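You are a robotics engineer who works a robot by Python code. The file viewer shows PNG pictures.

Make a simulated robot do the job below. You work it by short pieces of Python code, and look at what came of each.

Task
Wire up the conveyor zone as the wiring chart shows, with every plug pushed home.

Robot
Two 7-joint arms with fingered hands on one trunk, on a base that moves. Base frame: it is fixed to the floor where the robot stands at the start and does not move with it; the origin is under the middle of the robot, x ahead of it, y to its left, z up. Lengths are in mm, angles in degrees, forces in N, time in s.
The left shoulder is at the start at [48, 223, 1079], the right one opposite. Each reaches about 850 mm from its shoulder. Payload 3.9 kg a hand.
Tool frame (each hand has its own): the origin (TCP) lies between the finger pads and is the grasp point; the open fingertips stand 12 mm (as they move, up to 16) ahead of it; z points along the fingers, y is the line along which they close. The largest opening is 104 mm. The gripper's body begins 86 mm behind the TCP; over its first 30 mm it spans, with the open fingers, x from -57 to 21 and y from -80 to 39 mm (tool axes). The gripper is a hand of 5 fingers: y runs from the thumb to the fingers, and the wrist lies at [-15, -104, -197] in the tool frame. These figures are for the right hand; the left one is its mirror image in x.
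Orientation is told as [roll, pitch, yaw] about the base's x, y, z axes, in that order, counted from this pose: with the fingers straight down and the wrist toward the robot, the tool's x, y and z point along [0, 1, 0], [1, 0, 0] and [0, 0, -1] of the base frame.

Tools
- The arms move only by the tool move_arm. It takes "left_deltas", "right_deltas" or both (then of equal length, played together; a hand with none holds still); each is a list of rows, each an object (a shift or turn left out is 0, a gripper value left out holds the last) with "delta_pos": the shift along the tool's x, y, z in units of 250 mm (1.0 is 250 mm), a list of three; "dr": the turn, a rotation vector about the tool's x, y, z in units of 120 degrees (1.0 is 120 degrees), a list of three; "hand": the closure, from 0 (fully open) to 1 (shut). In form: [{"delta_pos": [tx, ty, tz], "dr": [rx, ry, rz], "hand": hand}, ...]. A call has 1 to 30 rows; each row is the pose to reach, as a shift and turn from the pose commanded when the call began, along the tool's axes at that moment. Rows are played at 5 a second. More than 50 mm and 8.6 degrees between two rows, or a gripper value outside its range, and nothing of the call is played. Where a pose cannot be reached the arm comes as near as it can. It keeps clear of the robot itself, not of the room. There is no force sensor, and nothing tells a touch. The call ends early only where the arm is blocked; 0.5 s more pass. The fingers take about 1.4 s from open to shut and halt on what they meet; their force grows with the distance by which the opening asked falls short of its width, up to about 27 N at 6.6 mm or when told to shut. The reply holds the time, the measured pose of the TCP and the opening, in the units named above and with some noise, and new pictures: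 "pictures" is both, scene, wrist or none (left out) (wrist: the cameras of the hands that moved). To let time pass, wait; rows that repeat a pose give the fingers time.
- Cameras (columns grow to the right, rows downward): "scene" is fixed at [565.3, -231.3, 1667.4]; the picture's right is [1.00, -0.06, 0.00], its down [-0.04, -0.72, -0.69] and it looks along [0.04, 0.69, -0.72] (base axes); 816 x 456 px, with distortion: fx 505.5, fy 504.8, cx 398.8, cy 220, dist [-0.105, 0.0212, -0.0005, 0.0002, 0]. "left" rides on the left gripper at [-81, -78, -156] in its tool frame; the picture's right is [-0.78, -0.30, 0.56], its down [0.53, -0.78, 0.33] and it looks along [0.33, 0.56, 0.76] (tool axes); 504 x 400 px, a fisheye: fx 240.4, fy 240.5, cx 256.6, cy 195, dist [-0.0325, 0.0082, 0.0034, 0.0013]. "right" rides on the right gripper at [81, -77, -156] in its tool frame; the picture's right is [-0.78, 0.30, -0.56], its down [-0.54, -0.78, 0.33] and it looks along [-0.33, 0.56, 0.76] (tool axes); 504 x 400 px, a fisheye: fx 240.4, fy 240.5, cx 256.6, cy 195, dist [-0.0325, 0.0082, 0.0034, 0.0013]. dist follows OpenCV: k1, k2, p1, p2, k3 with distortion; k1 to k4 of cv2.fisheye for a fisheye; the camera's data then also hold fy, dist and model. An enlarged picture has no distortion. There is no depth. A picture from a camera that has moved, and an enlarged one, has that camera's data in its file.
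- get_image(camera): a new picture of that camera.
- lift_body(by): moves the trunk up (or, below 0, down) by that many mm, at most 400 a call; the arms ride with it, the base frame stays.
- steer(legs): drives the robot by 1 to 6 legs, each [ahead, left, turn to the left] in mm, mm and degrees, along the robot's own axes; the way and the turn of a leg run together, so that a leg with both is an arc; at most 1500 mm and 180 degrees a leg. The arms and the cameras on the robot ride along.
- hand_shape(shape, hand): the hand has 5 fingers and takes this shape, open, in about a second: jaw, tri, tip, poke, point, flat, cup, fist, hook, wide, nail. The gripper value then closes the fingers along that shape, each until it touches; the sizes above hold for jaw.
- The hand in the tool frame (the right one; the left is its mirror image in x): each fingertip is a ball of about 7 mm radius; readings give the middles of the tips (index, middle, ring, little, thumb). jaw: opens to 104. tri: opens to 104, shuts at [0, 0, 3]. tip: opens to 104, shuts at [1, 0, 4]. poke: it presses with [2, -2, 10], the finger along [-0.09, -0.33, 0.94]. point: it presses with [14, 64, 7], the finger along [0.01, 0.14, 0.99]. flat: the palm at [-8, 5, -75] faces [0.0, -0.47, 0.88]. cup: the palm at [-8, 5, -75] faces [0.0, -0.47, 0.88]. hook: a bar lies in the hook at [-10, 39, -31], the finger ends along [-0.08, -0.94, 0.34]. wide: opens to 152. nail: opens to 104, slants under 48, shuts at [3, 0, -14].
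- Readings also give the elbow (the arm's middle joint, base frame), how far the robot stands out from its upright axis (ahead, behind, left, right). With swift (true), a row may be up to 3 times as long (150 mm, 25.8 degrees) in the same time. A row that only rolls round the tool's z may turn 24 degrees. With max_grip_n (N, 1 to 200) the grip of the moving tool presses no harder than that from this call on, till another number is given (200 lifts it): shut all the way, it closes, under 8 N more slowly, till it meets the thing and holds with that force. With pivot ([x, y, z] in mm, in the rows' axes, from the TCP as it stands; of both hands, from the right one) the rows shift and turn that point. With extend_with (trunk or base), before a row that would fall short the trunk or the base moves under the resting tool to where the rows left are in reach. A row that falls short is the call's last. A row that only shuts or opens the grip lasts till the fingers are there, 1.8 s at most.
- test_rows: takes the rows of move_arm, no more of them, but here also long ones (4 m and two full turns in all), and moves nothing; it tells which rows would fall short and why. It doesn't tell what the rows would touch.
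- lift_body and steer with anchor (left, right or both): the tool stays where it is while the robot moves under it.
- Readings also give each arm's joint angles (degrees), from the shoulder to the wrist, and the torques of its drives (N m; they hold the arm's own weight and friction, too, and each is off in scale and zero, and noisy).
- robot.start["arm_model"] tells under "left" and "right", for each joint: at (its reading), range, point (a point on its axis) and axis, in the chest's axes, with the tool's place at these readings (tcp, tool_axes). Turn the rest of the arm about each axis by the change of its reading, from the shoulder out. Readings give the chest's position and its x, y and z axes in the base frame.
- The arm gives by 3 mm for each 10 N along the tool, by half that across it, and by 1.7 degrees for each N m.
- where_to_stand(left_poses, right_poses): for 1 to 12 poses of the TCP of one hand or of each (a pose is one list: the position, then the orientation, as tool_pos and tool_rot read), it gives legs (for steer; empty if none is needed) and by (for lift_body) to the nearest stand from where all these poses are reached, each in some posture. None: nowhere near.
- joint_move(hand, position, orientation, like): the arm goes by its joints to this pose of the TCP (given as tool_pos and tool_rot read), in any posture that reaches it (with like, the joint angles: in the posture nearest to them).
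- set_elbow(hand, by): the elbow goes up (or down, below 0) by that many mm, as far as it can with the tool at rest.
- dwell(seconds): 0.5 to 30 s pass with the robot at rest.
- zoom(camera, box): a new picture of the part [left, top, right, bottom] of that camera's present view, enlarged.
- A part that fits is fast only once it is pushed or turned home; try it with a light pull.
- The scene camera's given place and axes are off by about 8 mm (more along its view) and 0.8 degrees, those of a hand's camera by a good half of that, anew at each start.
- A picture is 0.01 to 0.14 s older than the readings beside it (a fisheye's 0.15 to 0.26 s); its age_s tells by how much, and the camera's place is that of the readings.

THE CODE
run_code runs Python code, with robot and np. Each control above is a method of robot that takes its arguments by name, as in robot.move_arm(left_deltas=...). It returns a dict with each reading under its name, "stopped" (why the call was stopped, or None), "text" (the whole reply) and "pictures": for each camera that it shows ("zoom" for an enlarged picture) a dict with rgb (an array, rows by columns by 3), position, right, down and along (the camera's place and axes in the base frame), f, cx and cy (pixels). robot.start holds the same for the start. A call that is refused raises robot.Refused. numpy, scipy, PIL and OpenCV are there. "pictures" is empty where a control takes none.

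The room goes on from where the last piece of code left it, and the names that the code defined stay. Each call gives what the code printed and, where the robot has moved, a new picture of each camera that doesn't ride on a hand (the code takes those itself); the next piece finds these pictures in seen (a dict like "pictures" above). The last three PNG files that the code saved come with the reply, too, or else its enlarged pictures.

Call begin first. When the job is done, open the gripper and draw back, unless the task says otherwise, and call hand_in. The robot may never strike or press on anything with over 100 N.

Request:
begin()

```text
The code runs in /workdir/runs/start0.
clock: 0.0
left_tool_pos: [278.5, 388.5, 1202.7]
left_tool_rot: [0.0, 0.0, 0.0]
left_width: 103.6
left_shape: jaw
left_fingertips: [[-5.2, 58.5, 3.1], [10.6, 59.1, 4.3], [27.2, 59.5, -0.2], [42.9, 57.3, -18.9], [0.0, -58.8, 2.1]]
left_joint angles: [46.3, 117.0, 13.6, 111.3, 120.7, -93.4, 25.1]
left_joint torques: [0.7, 7.62, 3.69, -3.85, -0.22, 0.71, -0.02]
left_elbow: [-32.8, 512.8, 1210.9]
right_tool_pos: [435.7, 10.2, 1170.2]
right_tool_rot: [0.0, 0.0, 0.0]
right_width: 103.5
right_shape: jaw
right_fingertips: [[6.5, 58.1, 3.0], [-11.2, 58.7, 4.1], [-28.1, 58.2, -0.3], [-42.8, 57.2, -18.7], [-0.4, -59.2, 2.3]]
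right_joint angles: [131.9, 15.4, -75.8, 94.0, -91.6, 103.6, -101.9]
right_joint torques: [13.77, 0.49, 6.6, -2.58, -0.93, -0.11, -0.05]
right_elbow: [310.0, -290.1, 1266.7]
trunk travel left (down, up): [-200.0, 191.0]
robot x, y, heading: [-4.3, -2.0, 0.2]
stands out: [512.0, 415.0, 592.0, 354.0]
chest position: [9.0, 2.3, 1082.5]
chest axes: [[0.9913, -0.0002, -0.1314], [0.0, 1.0, -0.0018], [0.1314, 0.0017, 0.9913]]
at 0 s; pictures: scene
```

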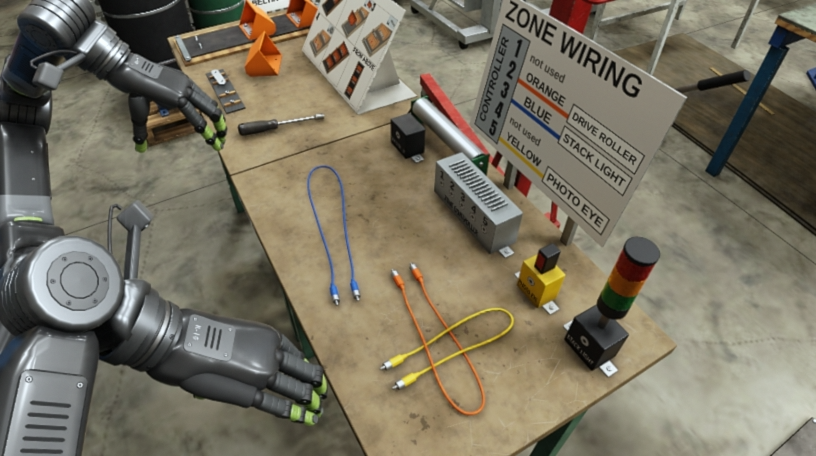

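```python
import json
print(robot.start.keys())
print(json.dumps(robot.start['arm_model'],default=str))
from PIL import Image
def sv(p,n):
    Image.fromarray(p['rgb']).save(n)
r=robot.zoom(camera='scene',box=[460,0,700,250]); sv(r['pictures']['zoom'],'a.png')
r=robot.zoom(camera='scene',box=[380,90,560,270]); sv(r['pictures']['zoom'],'b.png')
r=robot.zoom(camera='scene',box=[500,220,680,390]); sv(r['pictures']['zoom'],'c.png')
print({k:v for k,v in r['pictures']['zoom'].items() if k!='rgb'}, r['pictures']['zoom']['rgb'].shape)
print({k:v for k,v in robot.start['pictures']['scene'].items() if k!='rgb'})
```

```text
dict_keys(['stopped', 'text', 'clock', 'left_tool_pos', 'left_tool_rot', 'left_width', 'left_shape', 'left_fingertips', 'left_joint angles', 'left_joint torques', 'left_elbow', 'right_tool_pos', 'right_tool_rot', 'right_width', 'right_shape', 'right_fingertips', 'right_joint angles', 'right_joint torques', 'right_elbow', 'trunk travel left (down, up)', 'robot x, y, heading', 'stands out', 'chest position', 'chest axes', 'pictures', 'arm_model'])
{"left": {"at": [46.32, 117.03, 13.64, 111.3, 120.72, -93.38, 25.05], "range": [[-66.0, 170.0], [-23.0, 147.0], [-147.0, 147.0], [2.0, 144.0], [-164.0, 164.0], [-115.0, 115.0], [-172.0, 172.0]], "point": [[39.7, 151.6, 0.9], [39.7, 221.2, 1.0], [7.4, 308.6, 32.0], [-57.7, 510.6, 121.3], [-1.7, 485.3, 198.6], [122.3, 398.0, 337.5], [160.9, 398.1, 298.3]], "axis": [[0.0002, -1.0, -0.0017], [0.6905, -0.0011, 0.7233], [0.329, -0.8901, -0.3154], [0.7889, 0.4426, -0.4263], [-0.6031, 0.4245, -0.6753], [-0.3017, -0.9051, -0.2995], [-0.7015, -0.002, 0.7126]], "slides": [false, false, false, false, false, false, false], "tcp": [251.8, 383.5, 155.7], "tool_axes": [[-0.0001, 1.0, 0.0027], [0.9913, -0.0003, 0.1314], [0.1314, 0.0027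, -0.9913]]}, "right": {"at": [131.94, 15.37, -75.82, 94.0, -91.57, 103.57, -101.85], "range": [[-66.0, 170.0], [-23.0, 147.0], [-147.0, 147.0], [2.0, 144.0], [-164.0, 164.0], [-115.0, 115.0], [-172.0, 172.0]], "point": [[39.8, -155.4, 0.3], [39.8, -224.9, 0.2], [110.3, -251.1, 63.5], [275.3, -293.4, 218.3], [287.4, -205.4, 261.6], [282.7, -10.0, 325.3], [321.3, -9.8, 286.1]], "axis": [[0.0002, -1.0, -0.0017], [0.6685, 0.0015, -0.7437], [0.7172, -0.2661, 0.6441], [-0.6963, -0.2375, 0.6773], [-0.0229, 0.9505, 0.3098], [-0.698, 0.2066, -0.6856], [0.7011, 0.0025, -0.7131]], "slides": [false, false, false, false, false, false, false], "tcp": [412.0, 5.6, 143.5], "tool_axes": [[-0.0009, 1.0, 0.0026], [0.9914, 0.0005, 0.1308], [0.1308, 0.0027, -0.9914]]}}
{'position': array([ 565.3, -231.3, 1667.4]), 'right': array([ 0.9982, -0.0607,  0.    ]), 'down': array([-0.0437, -0.7185, -0.6941]), 'along': array([ 0.0421,  0.6928, -0.7199]), 'f': 1283.5, 'cx': -94.6, 'cy': -0.1, 'age_s': 0.035} (453, 816, 3)
{'position': array([ 565.3, -231.3, 1667.4]), 'right': array([ 0.9982, -0.0607,  0.    ]), 'down': array([-0.0437, -0.7185, -0.6941]), 'along': array([ 0.0421,  0.6928, -0.7199]), 'f': 505.5, 'cx': 398.8, 'cy': 220.0, 'fy': 504.8, 'dist': array([-0.105 ,  0.0212, -0.0005,  0.0002,  0.    ]), 'model': 'radial', 'age_s': 0.035}
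at 0 s; pictures: a.png, b.png, c.png
```

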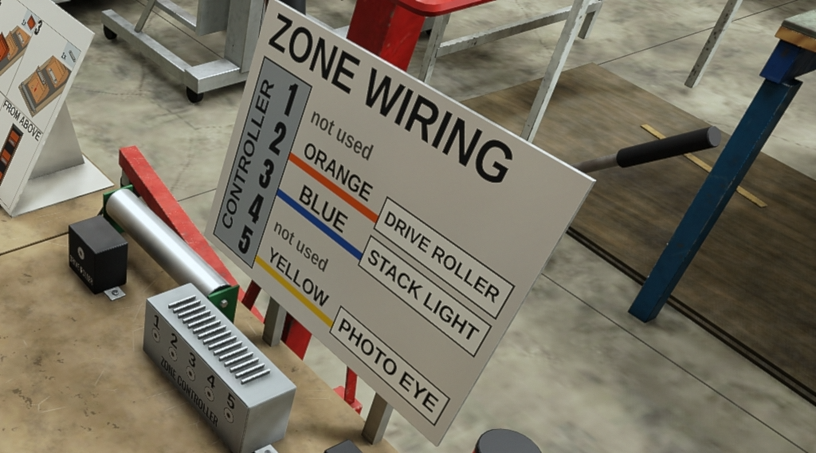

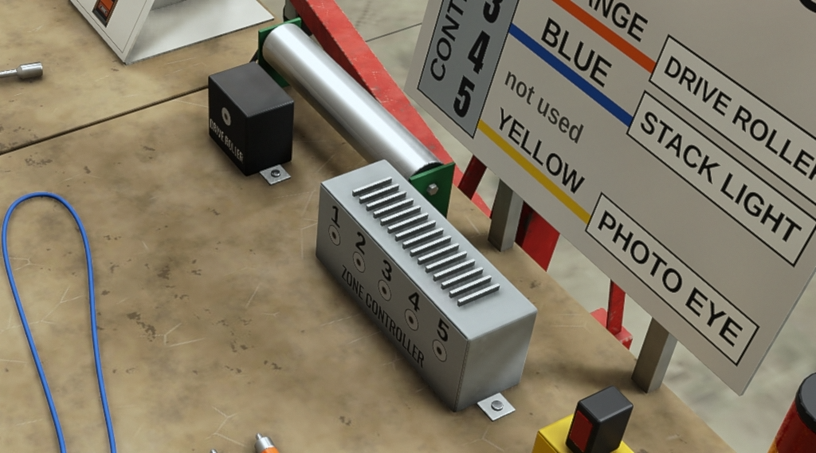

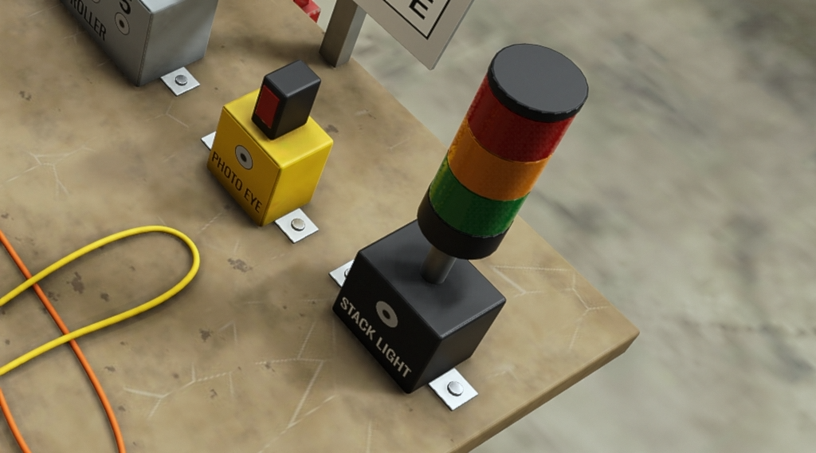

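```python
r=robot.zoom(camera='scene',box=[310,240,440,330]); sv(r['pictures']['zoom'],'a.png')
r=robot.get_image(camera='left'); sv(r['pictures']['left'],'b.png')
print({k:v for k,v in r['pictures']['left'].items() if k!='rgb'})
r=robot.get_image(camera='right'); sv(r['pictures']['right'],'c.png')
print(r['text'])
```

```text
{'position': array([ 199.9,  308. , 1359.1]), 'right': array([-0.2962, -0.7762, -0.5566]), 'down': array([-0.7768,  0.5348, -0.3325]), 'along': array([ 0.5558,  0.3339, -0.7613]), 'f': 240.4, 'cx': 256.6, 'cy': 195.0, 'fy': 240.5, 'dist': array([-0.0325,  0.0082,  0.0034,  0.0013]), 'model': 'fisheye', 'age_s': 0.237}
taken
at 0 s; pictures: a.png, b.png, c.png
```

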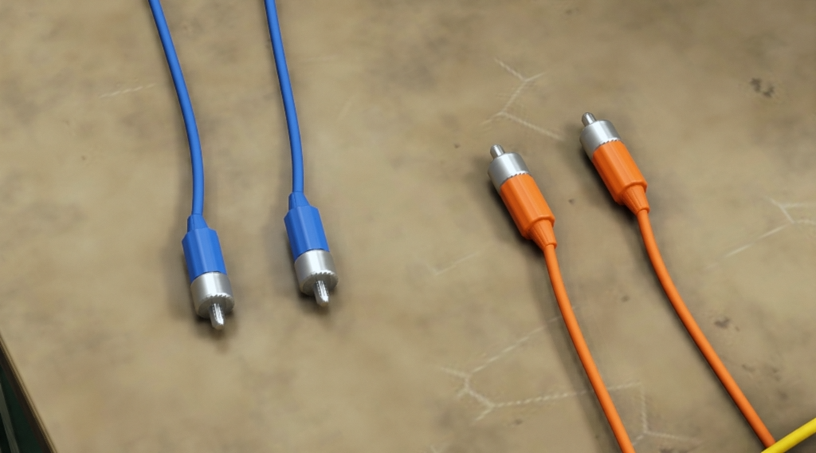

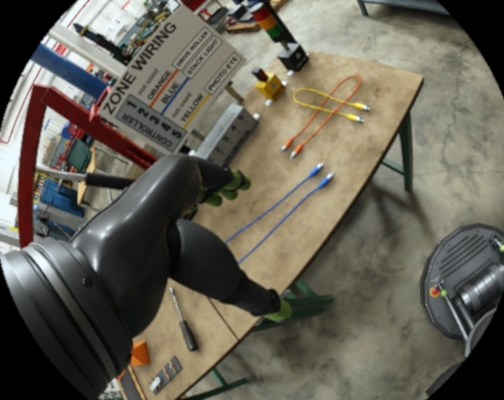

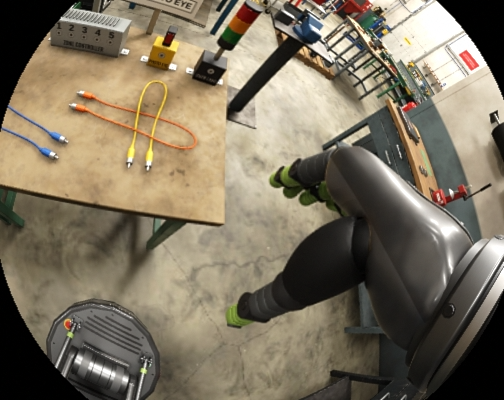

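```python
import cv2
from scipy.spatial.transform import Rotation as Rot
np.set_printoptions(precision=1,suppress=True,linewidth=150)
def ray(p,u,v):
    fx=p['f'];fy=p.get('fy',fx)
    K=np.array([[fx,0,p['cx']],[0,fy,p['cy']],[0,0,1.]])
    pt=np.array([[[u,v]]],float)
    m=p.get('model')
    if m=='fisheye':
        xd=(u-p['cx'])/fx; yd=(v-p['cy'])/fy; td=np.hypot(xd,yd); k=p['dist']; t=td
        for i in range(30):
            t=td/(1+k[0]*t**2+k[1]*t**4+k[2]*t**6+k[3]*t**8)
        d=np.array([np.sin(t)*xd/max(td,1e-9),np.sin(t)*yd/max(td,1e-9),np.cos(t)])
    elif m=='radial':
        x,y=cv2.undistortPointsIter(pt,K,np.array(p['dist'],float),None,None,(3,100,1e-9))[0,0]; d=np.array([x,y,1])
    else:
        d=np.array([(u-p['cx'])/fx,(v-p['cy'])/fy,1])
    R=np.array([p['right'],p['down'],p['along']]).T
    d=R@d
    return np.array(p['position'],float),d/np.linalg.norm(d)
def proj(p,X):
    R=np.array([p['right'],p['down'],p['along']])
    c=R@(np.array(X,float)-p['position']); fx=p['f'];fy=p.get('fy',fx); m=p.get('model')
    if m=='fisheye':
        rr=np.hypot(c[0],c[1]); t=np.arctan2(rr,c[2]); k=p['dist']
        td=t*(1+k[0]*t**2+k[1]*t**4+k[2]*t**6+k[3]*t**8)
        return np.array([p['cx']+fx*td*c[0]/rr,p['cy']+fy*td*c[1]/rr])
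    x,y=c[0]/c[2],c[1]/c[2]
    if m=='radial':
        k1,k2,p1,p2,k3=p['dist']; r2=x*x+y*y; s=1+k1*r2+k2*r2**2+k3*r2**3
        x,y=x*s+2*p1*x*y+p2*(r2+2*x*x),y*s+p1*(r2+2*y*y)+2*p2*x*y
    return np.array([p['cx']+fx*x,p['cy']+fy*y])
def tri(obs):
    A=np.zeros((3,3));b=np.zeros(3);rs=[ray(*o) for o in obs]
    for o,d in rs:
        M=np.eye(3)-np.outer(d,d);A+=M;b+=M@o
    X=np.linalg.solve(A,b)
    return X,np.array([np.linalg.norm(np.cross(X-o,d)) for o,d in rs])
def onz(p,u,v,z):
    o,d=ray(p,u,v);return o+d*(z-o[2])/d[2]
S0=robot.start['pictures']['scene']
L0=robot.get_image(camera='left')['pictures']['left'];R0=robot.get_image(camera='right')['pictures']['right']
for n,o in dict(y1=[(S0,383,368),(L0,369,109),(R0,130,166)],y2=[(S0,395,387),(L0,364,122),(R0,148,170)],b1=[(S0,337,303),(L0,334,173),(R0,58,157)],b2=[(S0,358,299),(L0,323,163),(R0,68,142)],o1=[(S0,393,271),(L0,291,157),(R0,70,105)],o2=[(S0,412,265),(L0,281,152),(R0,78,92)],sl=[(S0,586,341),(R0,210,69)],pe=[(S0,531,281),(R0,161,53)]).items():
    print(n,*tri(o))
```

```text
y1 [557.6 164.8 903.3] [6.  7.7 5.5]
y2 [590.5 159.6 833.3] [ 9.4 14.6 21.5]
b1 [485.2 318.7 874.4] [3.8 4.2 7.2]
b2 [525.1 326.8 872.4] [4.2 3.9 7.4]
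o1 [594.5 389.3 876.1] [3.1 3.7 6.3]
o2 [634.7 406.7 870.8] [4.  5.1 8.5]
sl [903.3 177.7 932.9] [1.2 1.2]
pe [838.2 304.9 936.9] [1. 1.]
at 0 s; pictures: none, as the robot has not moved
```

```python
for n,(u,v) in dict(tfl=(231,175),tf2=(353,455),tbr=(676,345),tr2=(515,455),ctlFL=(435,192),ctlFR=(491,252),ctlBR=(516,243),peFR=(539,306),slFR=(591,369),slFL=(566,340),drFR=(406,156),drFL=(391,141),y1=(383,368),y2=(395,387),yl=(513,318),ol=(475,414),bl=(320,166),b1=(337,303),b2=(358,299),o1=(393,271),o2=(412,265)).items():
    print(n,onz(S0,u,v,865))
print(robot.start['text'])
```

```text
tfl [211.9 718.5 865. ]
tf2 [510.7  40.2 865. ]
tbr [1100.7  191.2  865. ]
tr2 [761.4  23.3 865. ]
ctlFL [702.  626.4 865. ]
ctlFR [798.5 436.5 865. ]
ctlBR [856.6 457.9 865. ]
peFR [865.9 296.2 865. ]
slFR [925.8 158.4 865. ]
slFL [897.5 219.2 865. ]
drFR [643.9 763.4 865. ]
drFL [609.3 827.7 865. ]
y1 [563.3 186.7 865. ]
y2 [582.  150.1 865. ]
yl [810.1 273.1 865. ]
ol [709.5  94.1 865. ]
bl [429.3 737.8 865. ]
b1 [481.  327.8 865. ]
b2 [521.1 334.9 865. ]
o1 [591.9 399.2 865. ]
o2 [631.3 412.3 865. ]
clock: 0.0
left_tool_pos: [278.5, 388.5, 1202.7]
left_tool_rot: [0.0, 0.0, 0.0]
left_width: 103.6
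left_shape: jaw
left_fingertips: [[-5.2, 58.5, 3.1], [10.6, 59.1, 4.3], [27.2, 59.5, -0.2], [42.9, 57.3, -18.9], [0.0, -58.8, 2.1]]
left_joint angles: [46.3, 117.0, 13.6, 111.3, 120.7, -93.4, 25.1]
left_joint torques: [0.7, 7.62, 3.69, -3.85, -0.22, 0.71, -0.02]
left_elbow: [-32.8, 512.8, 1210.9]
right_tool_pos: [435.7, 10.2, 1170.2]
right_tool_rot: [0.0, 0.0, 0.0]
right_width: 103.5
right_shape: jaw
right_fingertips: [[6.5, 58.1, 3.0], [-11.2, 58.7, 4.1], [-28.1, 58.2, -0.3], [-42.8, 57.2, -18.7], [-0.4, -59.2, 2.3]]
right_joint angles: [131.9, 15.4, -75.8, 94.0, -91.6, 103.6, -101.9]
right_joint torques: [13.77, 0.49, 6.6, -2.58, -0.93, -0.11, -0.05]
right_elbow: [310.0, -290.1, 1266.7]
trunk travel left (down, up): [-200.0, 191.0]
robot x, y, heading: [-4.3, -2.0, 0.2]
stands out: [512.0, 415.0, 592.0, 354.0]
chest position: [9.0, 2.3, 1082.5]
chest axes: [[0.9913, -0.0002, -0.1314], [0.0, 1.0, -0.0018], [0.1314, 0.0017, 0.9913]]
at 0 s; pictures: none, as the robot has not moved
```

```python
Rz0=np.array([[0,1,0],[1,0,0],[0,0,-1.]]).T
def rpy2R(r): return Rot.from_euler('xyz',r,degrees=True).as_matrix()@Rz0
def R2rpy(R): return Rot.from_matrix(R@Rz0.T).as_euler('xyz',degrees=True)
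ST={'last':robot.start}
def upd(r):
    ST['last']=r
    if r.get('stopped'): print('STOPPED:',r['stopped'])
    return r
def pose(h):
    r=ST['last'];return np.array(r[h+'_tool_pos'],float),rpy2R(r[h+'_tool_rot'])
def grip(h,c,n=1,**k):
    return upd(robot.move_arm(**{h+'_deltas':[{'hand':c}]*n},**k))
for sh in ['tri','tip','nail']:
    r=upd(robot.hand_shape(shape=sh,hand='right'))
    print(sh,0,r['right_width'],r['right_fingertips'])
    for c in [0.5,0.7,0.86,1]:
        r=grip('right',c); print(sh,c,r['right_width'],r['right_fingertips'])
        if c==0.86:
            z=robot.zoom(camera='scene',box=[220,320,380,440]); sv(z['pictures']['zoom'],sh+'.png')
print(r['text'])
```

```text
tri 0 102.0 [[8.9, 58.2, 3.5], [-8.8, 59.2, 4.2], [-24.4, -7.1, -52.6], [-37.7, -8.2, -55.4], [-0.4, -59.2, 2.3]]
tri 0.5 52.3 [[7.9, 33.3, 4.0], [-9.3, 32.9, 4.5], [-25.0, -6.3, -55.4], [-35.5, -8.0, -61.9], [1.0, -33.1, 3.4]]
tri 0.7 30.4 [[8.8, 22.1, 4.5], [-8.7, 22.1, 4.3], [-25.0, -6.3, -55.4], [-37.1, -8.4, -60.6], [-0.4, -22.8, 2.6]]
tri 0.86 13.3 [[7.6, 12.1, 2.5], [-8.7, 12.3, 2.9], [-25.3, -7.2, -56.1], [-35.2, -8.1, -62.1], [-0.7, -10.0, 1.8]]
tri 1 0.0 [[8.9, 2.5, 3.7], [-9.0, 1.7, 3.1], [-25.2, -7.2, -57.1], [-37.1, -8.2, -64.2], [-0.5, -3.6, 2.0]]
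tip 0 98.0 [[1.4, 56.5, 3.4], [-8.2, -5.4, -44.9], [-24.3, -7.7, -56.6], [-36.1, -7.9, -63.4], [-0.2, -51.9, 3.4]]
tip 0.5 51.0 [[-0.5, 32.8, 4.0], [-8.1, -4.0, -46.0], [-25.1, -7.1, -55.4], [-37.1, -9.1, -62.6], [-0.2, -33.0, 3.9]]
tip 0.7 26.7 [[0.7, 20.9, 4.0], [-8.1, -4.0, -46.0], [-25.2, -6.3, -56.1], [-37.1, -9.1, -62.6], [-0.2, -20.8, 2.7]]
tip 0.86 12.3 [[0.7, 10.3, 2.8], [-8.3, -3.7, -48.2], [-24.9, -7.6, -57.4], [-36.3, -8.9, -62.9], [-0.5, -10.4, 2.2]]
tip 1 0.0 [[1.7, 4.1, 3.9], [-9.2, -4.0, -50.2], [-24.0, -6.2, -58.7], [-34.7, -7.9, -64.5], [-3.2, -3.0, 2.1]]
nail 0 96.2 [[0.1, 52.9, 4.1], [-8.9, -3.8, -47.1], [-24.3, -6.8, -58.6], [-36.6, -7.9, -63.8], [-0.1, -53.0, 2.4]]
nail 0.5 52.9 [[0.2, 30.7, -11.3], [-8.2, -2.9, -48.1], [-24.9, -7.0, -56.5], [-35.9, -9.2, -61.8], [1.1, -31.6, -12.0]]
nail 0.7 32.5 [[1.5, 22.3, -14.9], [-9.7, -3.7, -47.0], [-25.0, -6.7, -54.3], [-36.1, -7.9, -62.1], [1.1, -24.9, -14.6]]
nail 0.86 14.6 [[2.5, 13.8, -13.6], [-9.7, -3.7, -47.0], [-25.0, -6.7, -54.3], [-36.5, -8.3, -60.9], [2.0, -14.7, -15.2]]
nail 1 0.0 [[4.2, 5.6, -14.2], [-9.3, -4.3, -47.8], [-25.0, -6.7, -54.3], [-36.5, -8.2, -61.9], [1.9, -7.0, -15.5]]
clock: 21.0
left_tool_pos: [278.6, 388.7, 1202.6]
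left_tool_rot: [-0.1, 0.0, 0.0]
left_width: 103.6
left_shape: jaw
left_fingertips: [[-5.2, 58.5, 3.1], [10.6, 59.1, 4.3], [27.2, 59.5, -0.2], [42.9, 57.3, -18.9], [0.0, -58.8, 2.1]]
left_joint angles: [46.3, 117.0, 13.6, 111.3, 120.7, -93.4, 25.0]
left_joint torques: [0.7, 7.28, 3.67, -3.77, -0.23, 0.71, 0.01]
left_elbow: [-32.8, 512.8, 1210.9]
right_tool_pos: [435.9, 9.1, 1171.8]
right_tool_rot: [-0.1, 0.1, 0.0]
right_width: 0.0
right_shape: nail
right_fingertips: [[4.2, 5.6, -14.2], [-9.3, -4.3, -47.8], [-25.0, -6.7, -54.3], [-36.5, -8.2, -61.9], [1.9, -7.0, -15.5]]
right_joint angles: [132.0, 15.4, -75.8, 93.9, -91.5, 103.6, -102.0]
right_joint torques: [13.9, 0.51, 6.55, -2.54, -0.9, -0.08, -0.1]
right_elbow: [310.0, -290.1, 1266.7]
right joints allow a turn about the tool's z of: [80.0, -70.0]
trunk travel left (down, up): [-200.0, 191.0]
robot x, y, heading: [-4.3, -2.0, 0.2]
stands out: [486.0, 415.0, 593.0, 355.0]
chest position: [9.0, 2.3, 1082.5]
chest axes: [[0.9913, -0.0002, -0.1314], [0.0, 1.0, -0.0018], [0.1314, 0.0017, 0.9913]]
at 21 s; pictures: scene, tri.png, tip.png, nail.png
```

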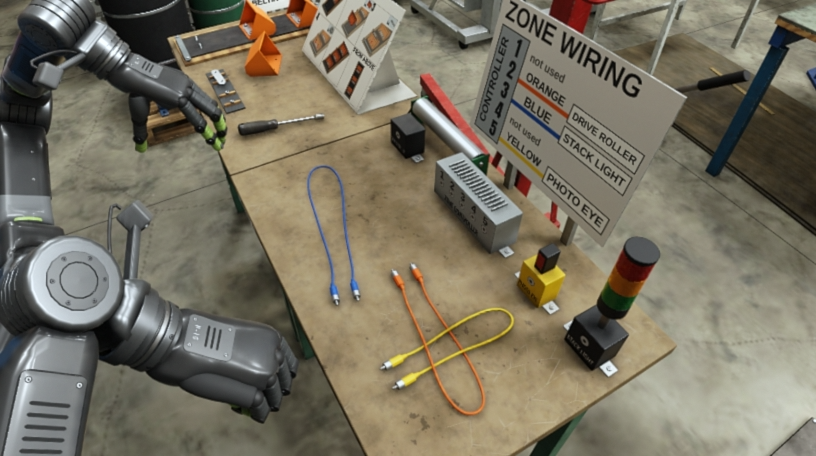

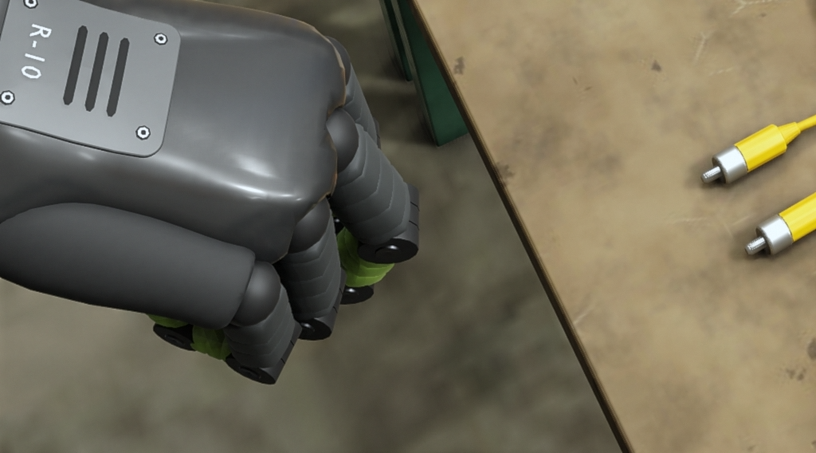

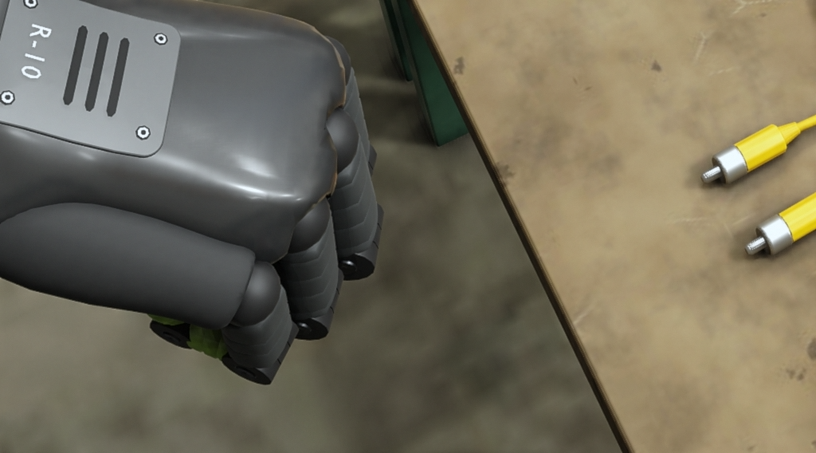

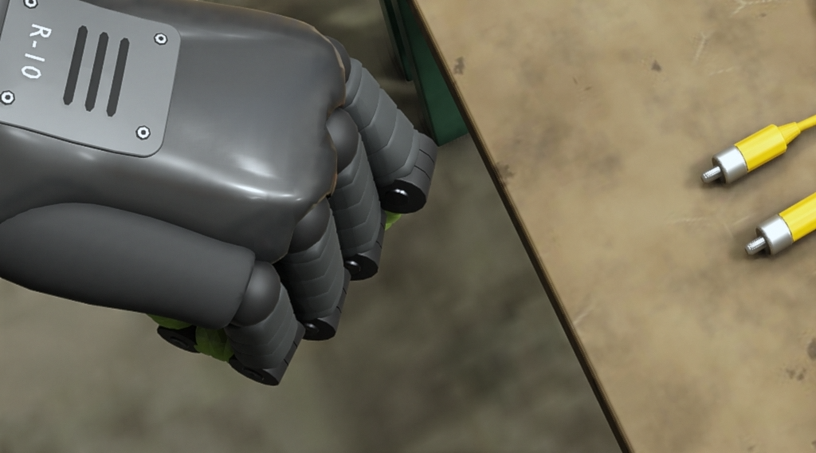

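```python
r=upd(robot.hand_shape(shape='tri',hand='right'))
r=upd(robot.hand_shape(shape='tri',hand='left'))
z=robot.zoom(camera='right',box=[0,160,300,400]); Za=z['pictures']['zoom']; sv(Za,'a.png')
z=robot.zoom(camera='left',box=[264,100,504,400]); Zb=z['pictures']['zoom']; sv(Zb,'b.png')
print(Za['rgb'].shape,Zb['rgb'].shape)
for z_ in (100,200,300):
  print(z_,[onz(R0,u,v,z_) for u,v in [(100,298),(160,370),(48,335),(140,315)]])
```

```text
(504, 504, 3) (504, 504, 3)
100 [array([248.5, 110.9, 100. ]), array([  30.6, -298.1,  100. ]), array([-66.8, 273.8, 100. ]), array([ 269.9, -100.6,  100. ])]
200 [array([257.5, 109.3, 200. ]), array([  57.4, -266.4,  200. ]), array([-32.1, 258.9, 200. ]), array([277.2, -85.1, 200. ])]
300 [array([266.6, 107.6, 300. ]), array([  84.2, -234.7,  300. ]), array([  2.6, 243.9, 300. ]), array([284.5, -69.5, 300. ])]
at 24 s; pictures: scene, a.png, b.png
```

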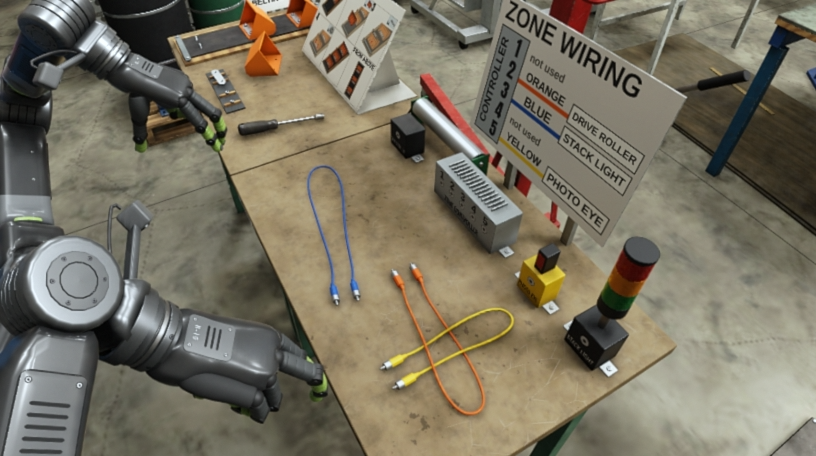

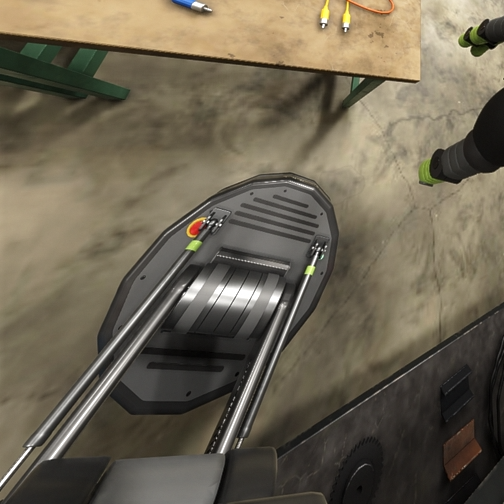

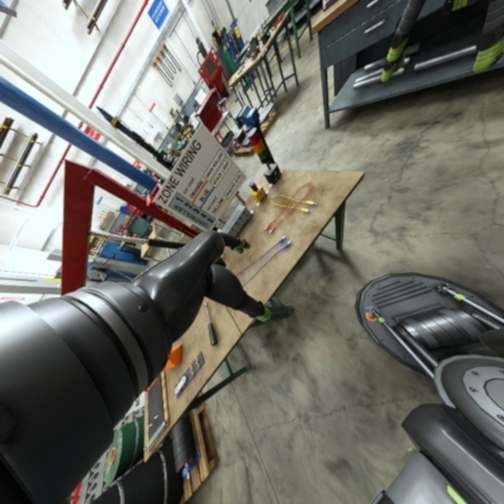

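```python
TH=np.radians(26.)
def mkT(th): return np.array([[np.cos(th),-np.sin(th),0],[np.sin(th),np.cos(th),0],[0,0,1]])
T=mkT(TH)
def tb(X): return T.T@np.array(X,float)
def bt(U): return T@np.array(U,float)
print('legs',tb(onz(Za,346,107,0)),tb(onz(Za,128,94,0)),tb(onz(Za,85,92,0)),tb(onz(Zb,340,248,0)),tb(onz(Zb,286,312,0)),tb(onz(Zb,268,320,0)))
print('edge',tb(onz(Za,420,81,865)),tb(onz(Za,0,33,865)),tb(onz(Za,200,55,865)))
AM=robot.start['arm_model']
def fk(h,q,full=False):
    m=AM[h]; R=np.eye(3); t=np.zeros(3); pts=[];axs=[]
    for i in range(7):
        a=np.array(m['axis'][i]);a=a/np.linalg.norm(a);p=np.array(m['point'][i])
        pts.append(R@p+t);axs.append(R@a)
        Ri=Rot.from_rotvec(a*np.radians(q[i]-m['at'][i])).as_matrix()
        t=R@(p-Ri@p)+t; R=R@Ri
    P=R@np.array(m['tcp'])+t; Rt=R@np.array(m['tool_axes']).T
    return (P,Rt,np.array(pts),np.array(axs)) if full else (P,Rt)
def chest():
    r=ST['last'];return np.array(r['chest position']),np.array(r['chest axes']).T
def ik(h,P,R,q0,C=None,it=60):
    cp,cR=C if C is not None else chest()
    P=cR.T@(P-cp);R=cR.T@R; q=np.array(q0,float); rg=np.array(AM[h]['range']);mid=rg.mean(1);hw=(rg[:,1]-rg[:,0])/2
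    for i in range(it):
        p,Rt,pts,ax=fk(h,q,True)
        e=np.r_[P-p,200*Rot.from_matrix(R@Rt.T).as_rotvec()]
        J=np.vstack([np.cross(ax,p-pts).T,200*ax.T])
        Ji=J.T@np.linalg.inv(J@J.T+100*np.eye(6))
        g=-0.15*((q-mid)/hw)**5
        dq=Ji@e+((np.eye(7)-np.linalg.pinv(J)@J)@g if i<it-10 else 0)
        dq*=min(1,0.4/max(np.abs(dq).max(),1e-9))
        q=np.clip(q+np.degrees(dq),rg[:,0]+2,rg[:,1]-2)
    p,Rt,pts,ax=fk(h,q,True)
    e=np.r_[P-p,200*Rot.from_matrix(R@Rt.T).as_rotvec()]
    return q,np.linalg.norm(e),cR@pts[3]+cp
def Rt_(yaw,roll=0,tilt=0):
    # table-frame yaw; roll about tool x; tilt about tool y
    return T@Rot.from_euler('z',yaw,degrees=True).as_matrix()@Rz0@Rot.from_euler('y',tilt,degrees=True).as_matrix()@Rot.from_euler('x',roll,degrees=True).as_matrix()
def P7(U,R): return [float(x) for x in np.r_[bt(U),R2rpy(R)]]
for yaw,roll in [(-90,0),(-90,-30),(-90,30),(90,0)]:
    R=Rt_(yaw,roll); print(yaw,roll,'wrist',tb(R@np.array([-15,-104,-197])))
    print(robot.where_to_stand(right_poses=[P7([890,-80,912],R),P7([850,-80,912],R),P7([590,-100,880],Rt_(90))])['text'])
```

```text
legs [ 547.4 -283.2    0. ] [591.6 474.7   0. ] [595.1 567.5   0. ] [ 553.6 -272.6    0. ] [602.2 575.9   0. ] [700.5 787.7   0. ]
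edge [ 492.1 -312.8  865. ] [508.6 223.1 865. ] [505.1  66.1 865. ]
-90 0 wrist [-15. 104. 197.]
legs: [[225.0, 375.0, 0.0], [0.0, 0.0, 15.0]]
by: 0.0
-90 -30 wrist [-15.  188.6 118.6]
legs: [[225.0, 300.0, 0.0], [0.0, 0.0, 30.0]]
by: 0.0
-90 30 wrist [-15.   -8.4 222.6]
legs: [[300.0, 225.0, 0.0], [0.0, 0.0, 15.0]]
by: 0.0
90 0 wrist [  15. -104.  197.]
legs: [[300.0, 375.0, 0.0], [0.0, 0.0, 15.0]]
by: 0.0
at 26 s; pictures: scene
```

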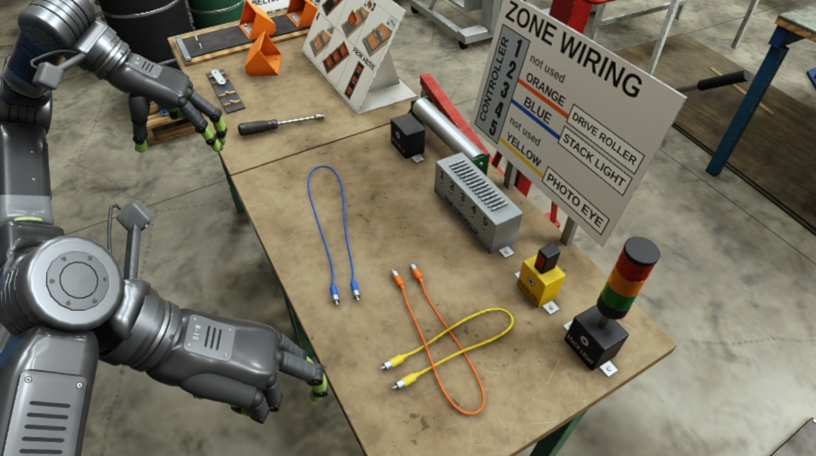

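```python
def base():
    x,y,h=ST['last']['robot x, y, heading'];return np.r_[tb([x,y,0])[:2],h-np.degrees(TH)]
def goto(u,v,hd=0,**k):
    x,y,h=ST['last']['robot x, y, heading'];d=bt([u,v,0])[:2]-[x,y];a=np.radians(h)
    ah=d[0]*np.cos(a)+d[1]*np.sin(a);lf=-d[0]*np.sin(a)+d[1]*np.cos(a);tn=hd+np.degrees(TH)-h
    legs=[]
    if np.hypot(ah,lf)>3: legs.append([float(ah),float(lf),0.])
    if abs(tn)>0.7: legs.append([0.,0.,float(tn)])
    r=upd(robot.steer(legs=legs,**k));print('base',base());return r
r=upd(robot.steer(legs=[[0,0,25.8]]))
r=goto(190,100)
print(r['text'])
```

```text
base [191.   97.8   0. ]
clock: 32.9
left_tool_pos: [211.6, 640.7, 1202.9]
left_tool_rot: [-0.1, -0.1, 25.6]
left_width: 102.2
left_shape: tri
left_fingertips: [[-8.9, 57.7, 3.6], [9.6, 58.9, 4.0], [24.5, -8.1, -55.7], [35.9, -9.7, -61.8], [0.2, -59.1, 1.9]]
left_joint angles: [46.3, 117.0, 13.6, 111.3, 120.7, -93.4, 25.0]
left_joint torques: [0.89, 7.59, 3.26, -3.61, -0.24, 0.69, 0.04]
left_elbow: [-122.5, 618.6, 1209.8]
right_tool_pos: [516.9, 366.4, 1170.2]
right_tool_rot: [-0.1, 0.0, 25.8]
right_width: 95.2
right_shape: tri
right_fingertips: [[8.9, 59.3, 2.7], [-8.1, 57.9, 4.2], [-25.7, -6.9, -54.7], [-36.5, -8.2, -61.9], [0.0, -58.8, 1.2]]
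right_joint angles: [132.0, 15.5, -75.8, 94.0, -91.5, 103.7, -102.0]
right_joint torques: [13.97, 0.53, 6.55, -2.46, -0.94, -0.16, -0.03]
right_elbow: [537.4, 38.2, 1263.4]
trunk travel left (down, up): [-200.0, 191.0]
robot x, y, heading: [128.8, 171.6, 26.0]
stands out: [512.0, 416.0, 592.0, 355.0]
chest position: [135.4, 175.2, 1082.7]
chest axes: [[0.8931, 0.4304, -0.1311], [-0.4344, 0.9007, -0.0016], [0.1174, 0.0583, 0.9914]]
at 33 s; pictures: scene
```

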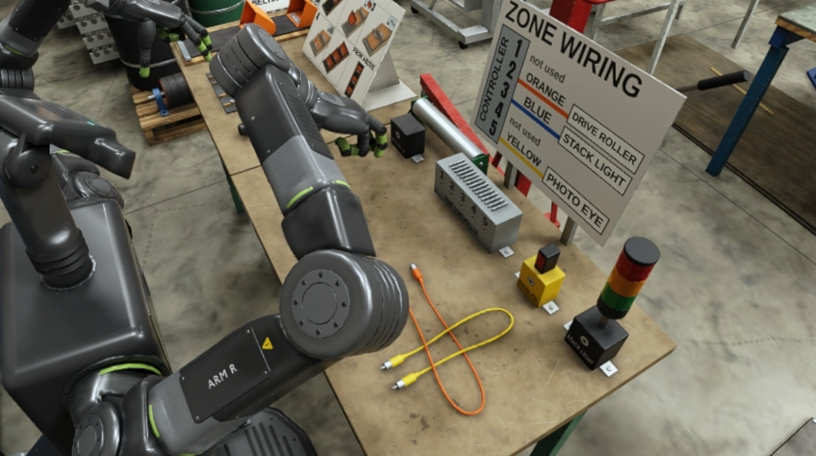

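```python
def mkrows(P0,R0,P,R,step=40,astep=7.5,hand=None,n=None):
    dp=R0.T@(P-P0); rv=Rot.from_matrix(R0.T@R).as_rotvec()
    N=n or int(max(1,np.ceil(np.linalg.norm(dp)/step),np.ceil(np.degrees(np.linalg.norm(rv))/astep)))
    rows=[]
    for i in range(1,N+1):
        s=i/N
        d={'delta_pos':[float(x) for x in dp*s/250],'dr':[float(x) for x in np.degrees(rv)*s/120]}
        if hand is not None: d['hand']=hand
        rows.append(d)
    return rows
def show(h):
    r=ST['last'];P,R=pose(h)
    print(h,'U',tb(P),'rpyT',R2rpy(T.T@R),'w',r[h+'_width'],'q',r[h+'_joint angles'],'elb',tb(r[h+'_elbow']))
def moveto(h,U,R=None,step=40,astep=7.5,hand=None,quiet=False,**k):
    P=bt(U)
    while True:
        P0,R0=pose(h); R=R0 if R is None else R
        rows=mkrows(P0,R0,P,R,step,astep,hand)
        r=upd(robot.move_arm(**{h+'_deltas':rows[:30]},**k))
        if len(rows)<=30 or r['stopped']: break
    P1,R1=pose(h)
    if np.linalg.norm(P1-P)>4: print('!! off by',tb(P1-P), r['text'][:300])
    if not quiet: show(h)
    return r
def rel(h,dU,step=40,hand=None,quiet=False,**k):
    P0,R0=pose(h)
    r=upd(robot.move_arm(**{h+'_deltas':mkrows(P0,R0,P0+bt(dU),R0,step,7.5,hand)},**k))
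    if not quiet: show(h)
    return r
def test(h,U,R):
    P0,R0=pose(h);rows=mkrows(P0,R0,bt(U),R);rows=rows if len(rows)<=30 else mkrows(P0,R0,bt(U),R,n=30)
    r=robot.test_rows(**{h+'_deltas':rows});print(r['text']);return r
def img(c):
    r=robot.get_image(camera=c);return r['pictures'][c]
def zm(c,box):
    return robot.zoom(camera=c,box=[int(round(b)) for b in box])['pictures']['zoom']
def mont(ims,n,cols=2):
    ims=[i['rgb'] if isinstance(i,dict) else i for i in ims]
    H=max(i.shape[0] for i in ims);W=max(i.shape[1] for i in ims);rows=(len(ims)+cols-1)//cols
    M=np.zeros((H*rows,W*min(cols,len(ims)),3),np.uint8)
    for k,i in enumerate(ims): M[(k//cols)*H:(k//cols)*H+i.shape[0],(k%cols)*W:(k%cols)*W+i.shape[1]]=i
    Image.fromarray(M).save(n)
show('left');show('right')
L1=img('left');R1=img('right');mont([L1,R1],'a.png')
# reach study
def chest_at(u,v,hd=0,dz=0):
    Rb=T@Rot.from_euler('z',hd,degrees=True).as_matrix()
    cR=Rb@np.array([[0.9913,0,-0.1314],[0,1,0],[0.1314,0,0.9913]]).T
    return bt([u,v,0])+Rb@np.array([10,0,1082.5+dz]),cR
rng=np.random.default_rng(0)
def sols(h,U,R,C,n=12):
    rg=np.array(AM[h]['range']);out=[]
    for i in range(n):
        q,e,el=ik(h,bt(U),R,rng.uniform(rg[:,0]*.8,rg[:,1]*.8),C,it=50)
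        if e<2 and all(np.abs(q-o[0]).max()>30 for o in out): out.append((q,tb(el)))
    return out
C=chest_at(320,100)
for roll in (0,30):
  for o in sols('right',[880,-80,912],Rt_(-90,roll),C): print(roll,*o)
for o in sols('right',[600,-100,880],Rt_(90),C): print('pick',*o)
```

```text
left U [ 471.   483.1 1202.9] rpyT [-0.1 -0.1 -0.4] w 102.2 q [46.3, 117.0, 13.6, 111.3, 120.7, -93.4, 25.0] elb [ 161.1  609.7 1209.8]
right U [ 625.2  102.7 1170.2] rpyT [-0.1  0.  -0.2] w 95.2 q [132.0, 15.5, -75.8, 94.0, -91.5, 103.7, -102.0] elb [ 499.8 -201.2 1263.4]
0 [ 116.2   16.8 -114.5   76.9  -89.7  106.7  -37.1] [ 674.2 -202.7 1171.5]
0 [ 117.6   16.2 -116.9   76.8   92.1 -105.1  142.8] [ 672.8 -199.3 1178.4]
30 [107.8  35.  -95.7  82.5  93.4 -96.5 136.9] [ 645.2 -296.5 1124.9]
30 [ 112.    34.4 -102.4   82.5  -82.5   92.7  -43.5] [ 642.8 -294.2 1143.3]
pick [102.7  82.3 -95.4 139.2 -67.4  59.1 140.5] [ 433.1 -446.9 1080.7]
pick [-24.1 105.8  26.1 139.2 -59.   46.9 132.8] [ 436.2 -437.8 1150.7]
pick [ 38.   73.5 -24.6 139.2 -74.   74.2 146.3] [ 436.4 -436.5  998.9]
pick [ 69.3  81.2 -60.  139.2 110.2 -63.9 -37.3] [ 433.6 -445.9 1053.7]
pick [-11.1 133.5   0.5 139.2 -17.8  27.   92.9] [ 460.6 -362.7 1284.5]
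at 35 s; pictures: a.png
```

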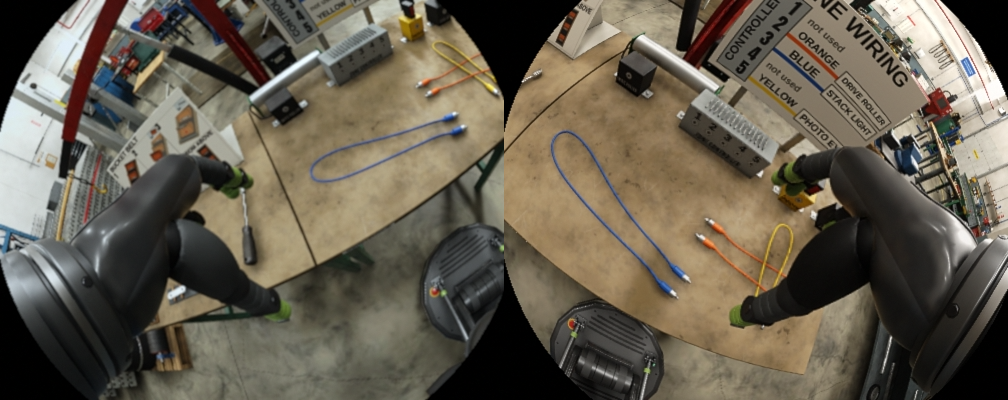

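```python
r=moveto('left',[471,483,1150],Rt_(-50))
L2=img('left');
z=zm('left',[250,60,504,330]);sv(z,'b.png');sv(L2,'a.png')
print(r['text'])
```

```text
left U [ 472.1  483.7 1149.7] rpyT [  0.    0.  -49.9] w 102.2 q [47.8, 95.4, 12.7, 106.7, 129.9, -102.8, -15.2] elb [ 233.4  648.4 1117.8]
clock: 39.3
left_tool_pos: [212.3, 641.7, 1149.7]
left_tool_rot: [0.0, 0.0, -23.9]
left_width: 102.2
left_shape: tri
left_fingertips: [[-8.9, 57.7, 3.6], [9.6, 58.9, 4.0], [24.5, -8.1, -55.7], [35.9, -9.7, -61.8], [0.2, -59.1, 1.9]]
left_joint angles: [47.8, 95.4, 12.7, 106.7, 129.9, -102.8, -15.2]
left_joint torques: [3.56, 8.12, 3.69, -2.08, 0.33, 0.71, 0.05]
left_elbow: [-74.5, 685.1, 1117.8]
right_tool_pos: [517.7, 366.8, 1170.6]
right_tool_rot: [-0.1, 0.1, 25.8]
right_width: 95.2
right_shape: tri
right_fingertips: [[8.9, 59.3, 2.7], [-8.1, 57.9, 4.2], [-25.7, -6.9, -54.7], [-36.5, -8.2, -61.9], [0.0, -58.8, 1.2]]
right_joint angles: [132.0, 15.5, -75.8, 94.0, -91.5, 103.7, -102.0]
right_joint torques: [13.82, 0.67, 6.41, -2.54, -0.86, -0.14, -0.09]
right_elbow: [535.4, 43.5, 1263.3]
left joints allow a turn about the tool's z of: [70.0, -170.0]
trunk travel left (down, up): [-200.0, 191.0]
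robot x, y, heading: [128.8, 171.5, 26.0]
stands out: [513.0, 415.0, 615.0, 355.0]
chest position: [134.6, 174.8, 1083.7]
chest axes: [[0.893, 0.4304, -0.1318], [-0.4344, 0.9007, -0.002], [0.1178, 0.059, 0.9913]]
at 40 s; pictures: scene, b.png, a.png
```

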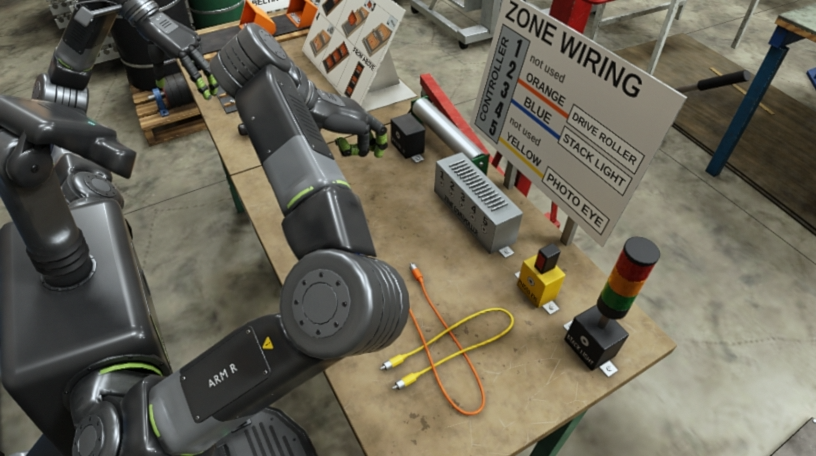

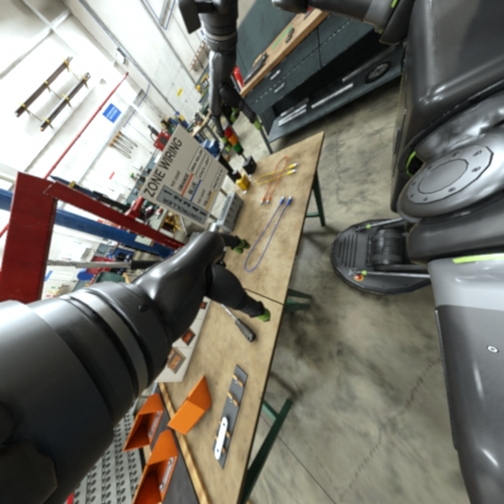

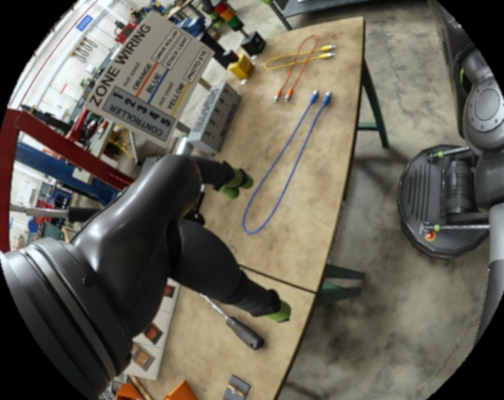

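```python
def onplane(p,u,v,axis,val):
    o,d=ray(p,u,v);o=tb(o);d=tb(d);return o+d*(val-o[axis])/d[axis]
for px in [(430,5),(440,40),(449,70),(452,100),(463,135),(470,150)]:
    print(px,onplane(L2,*px,1,40),onplane(L2,*px,1,100),onplane(L2,*px,1,190))
z=robot.zoom(camera='left',box=[400,0,504,130])['pictures']['zoom'];sv(z,'a.png')
```

```text
(430, 5) [ 294.5   40.  1067.7] [ 303.1  100.  1099.5] [ 316.2  190.  1147.4]
(440, 40) [281.6  40.  983.6] [ 291.9  100.  1026.7] [ 307.5  190.  1091.2]
(449, 70) [261.7  40.  898. ] [274.8 100.  952.5] [ 294.3  190.  1034.1]
(452, 100) [248.7  40.  792.3] [263.4 100.  860.8] [285.6 190.  963.5]
(463, 135) [193.6  40.  631.6] [215.7 100.  721.4] [248.8 190.  856.1]
(470, 150) [150.6  40.  544.6] [178.4 100.  646. ] [220.1 190.  798. ]
at 42 s; pictures: a.png
```

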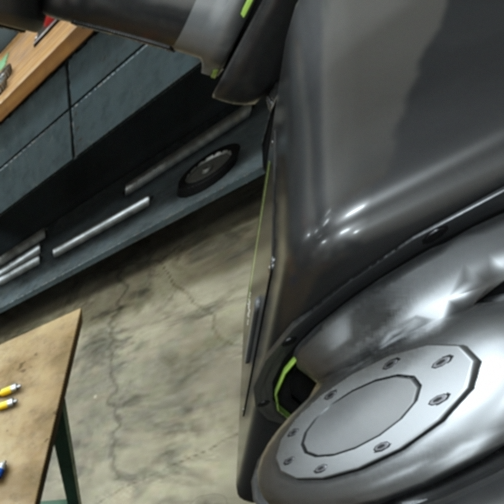

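```python
r=moveto('right',[560,60,1150],Rt_(0))
r=goto(320,100)
VIEWS=[]
def boxat(c,U,half,p=None):
    p=p or img(c); px=proj(p,bt(U)); H,W=p['rgb'].shape[:2]
    hx=half*(W/H if c=='scene' else 1); hy=half
    return [max(0,px[0]-hx),max(0,px[1]-hy),min(W,px[0]+hx),min(H,px[1]+hy)]
def look(c,U,half,p=None):
    z=zm(c,boxat(c,U,half,p)); z['cam']=c
    if c!='scene': z['tool']=pose(c)
    return z
show('left');show('right')
L1=img('left');R1=img('right');mont([L1,R1],'a.png')
mont([look('left',[720,50,865],70),look('right',[720,100,865],90)],'b.png')
```

```text
right U [ 561.    59.6 1152.7] rpyT [ 0.  -0.1 -0.2] w 95.2 q [138.7, 25.5, -78.5, 111.6, -81.7, 100.8, -92.7] elb [ 463.3 -252.9 1281.9]
base [317.8  97.5  -0.1]
left U [ 600.8  484.9 1148.9] rpyT [ -0.2   0.  -49.9] w 102.2 q [47.9, 95.2, 12.7, 106.6, 129.9, -103.0, -15.1] elb [ 363.5  646.3 1116.1]
right U [ 692.1   61.5 1150.7] rpyT [-0.1  0.2 -0.2] w 95.2 q [138.5, 25.5, -78.6, 111.5, -81.6, 100.8, -92.9] elb [ 592.5 -249.6 1281.8]
at 49 s; pictures: scene, a.png, b.png
```

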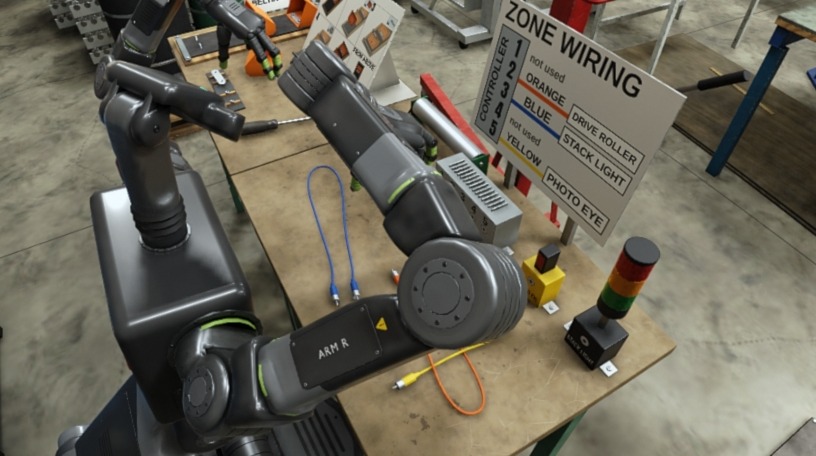

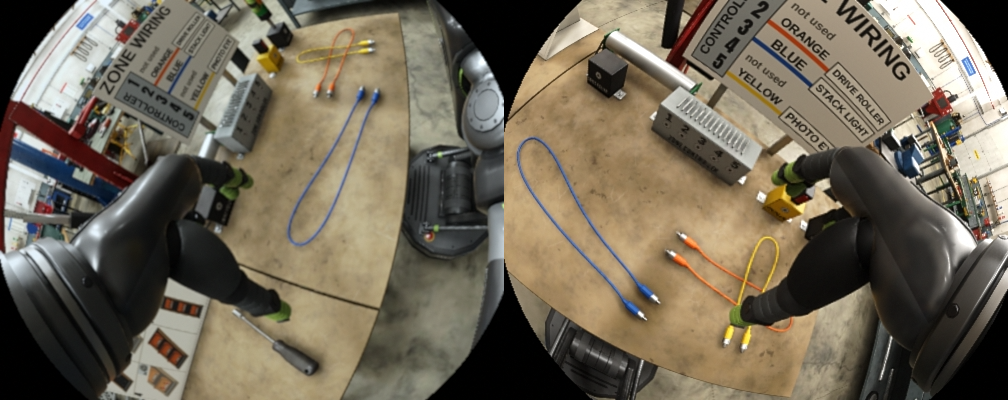

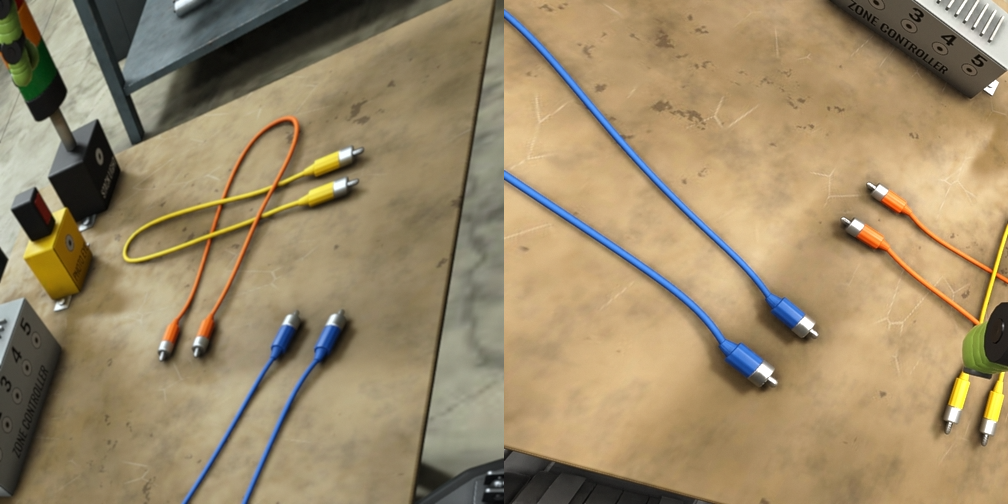

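```python
r=moveto('right',[640,-130,1050],Rt_(0))
a=look('right',[715,-60,868],50); b=look('left',[715,-60,868],22)
mont([a,b],'a.png'); sv(img('right'),'b.png')
```

```text
right U [ 636.8 -129.5 1050.1] rpyT [-0.1  0.  -0.1] w 95.2 q [129.4, 69.7, -75.0, 143.0, -82.9, 97.5, -106.5] elb [ 473.7 -425.2 1153.1]
at 55 s; pictures: scene, a.png, b.png
```

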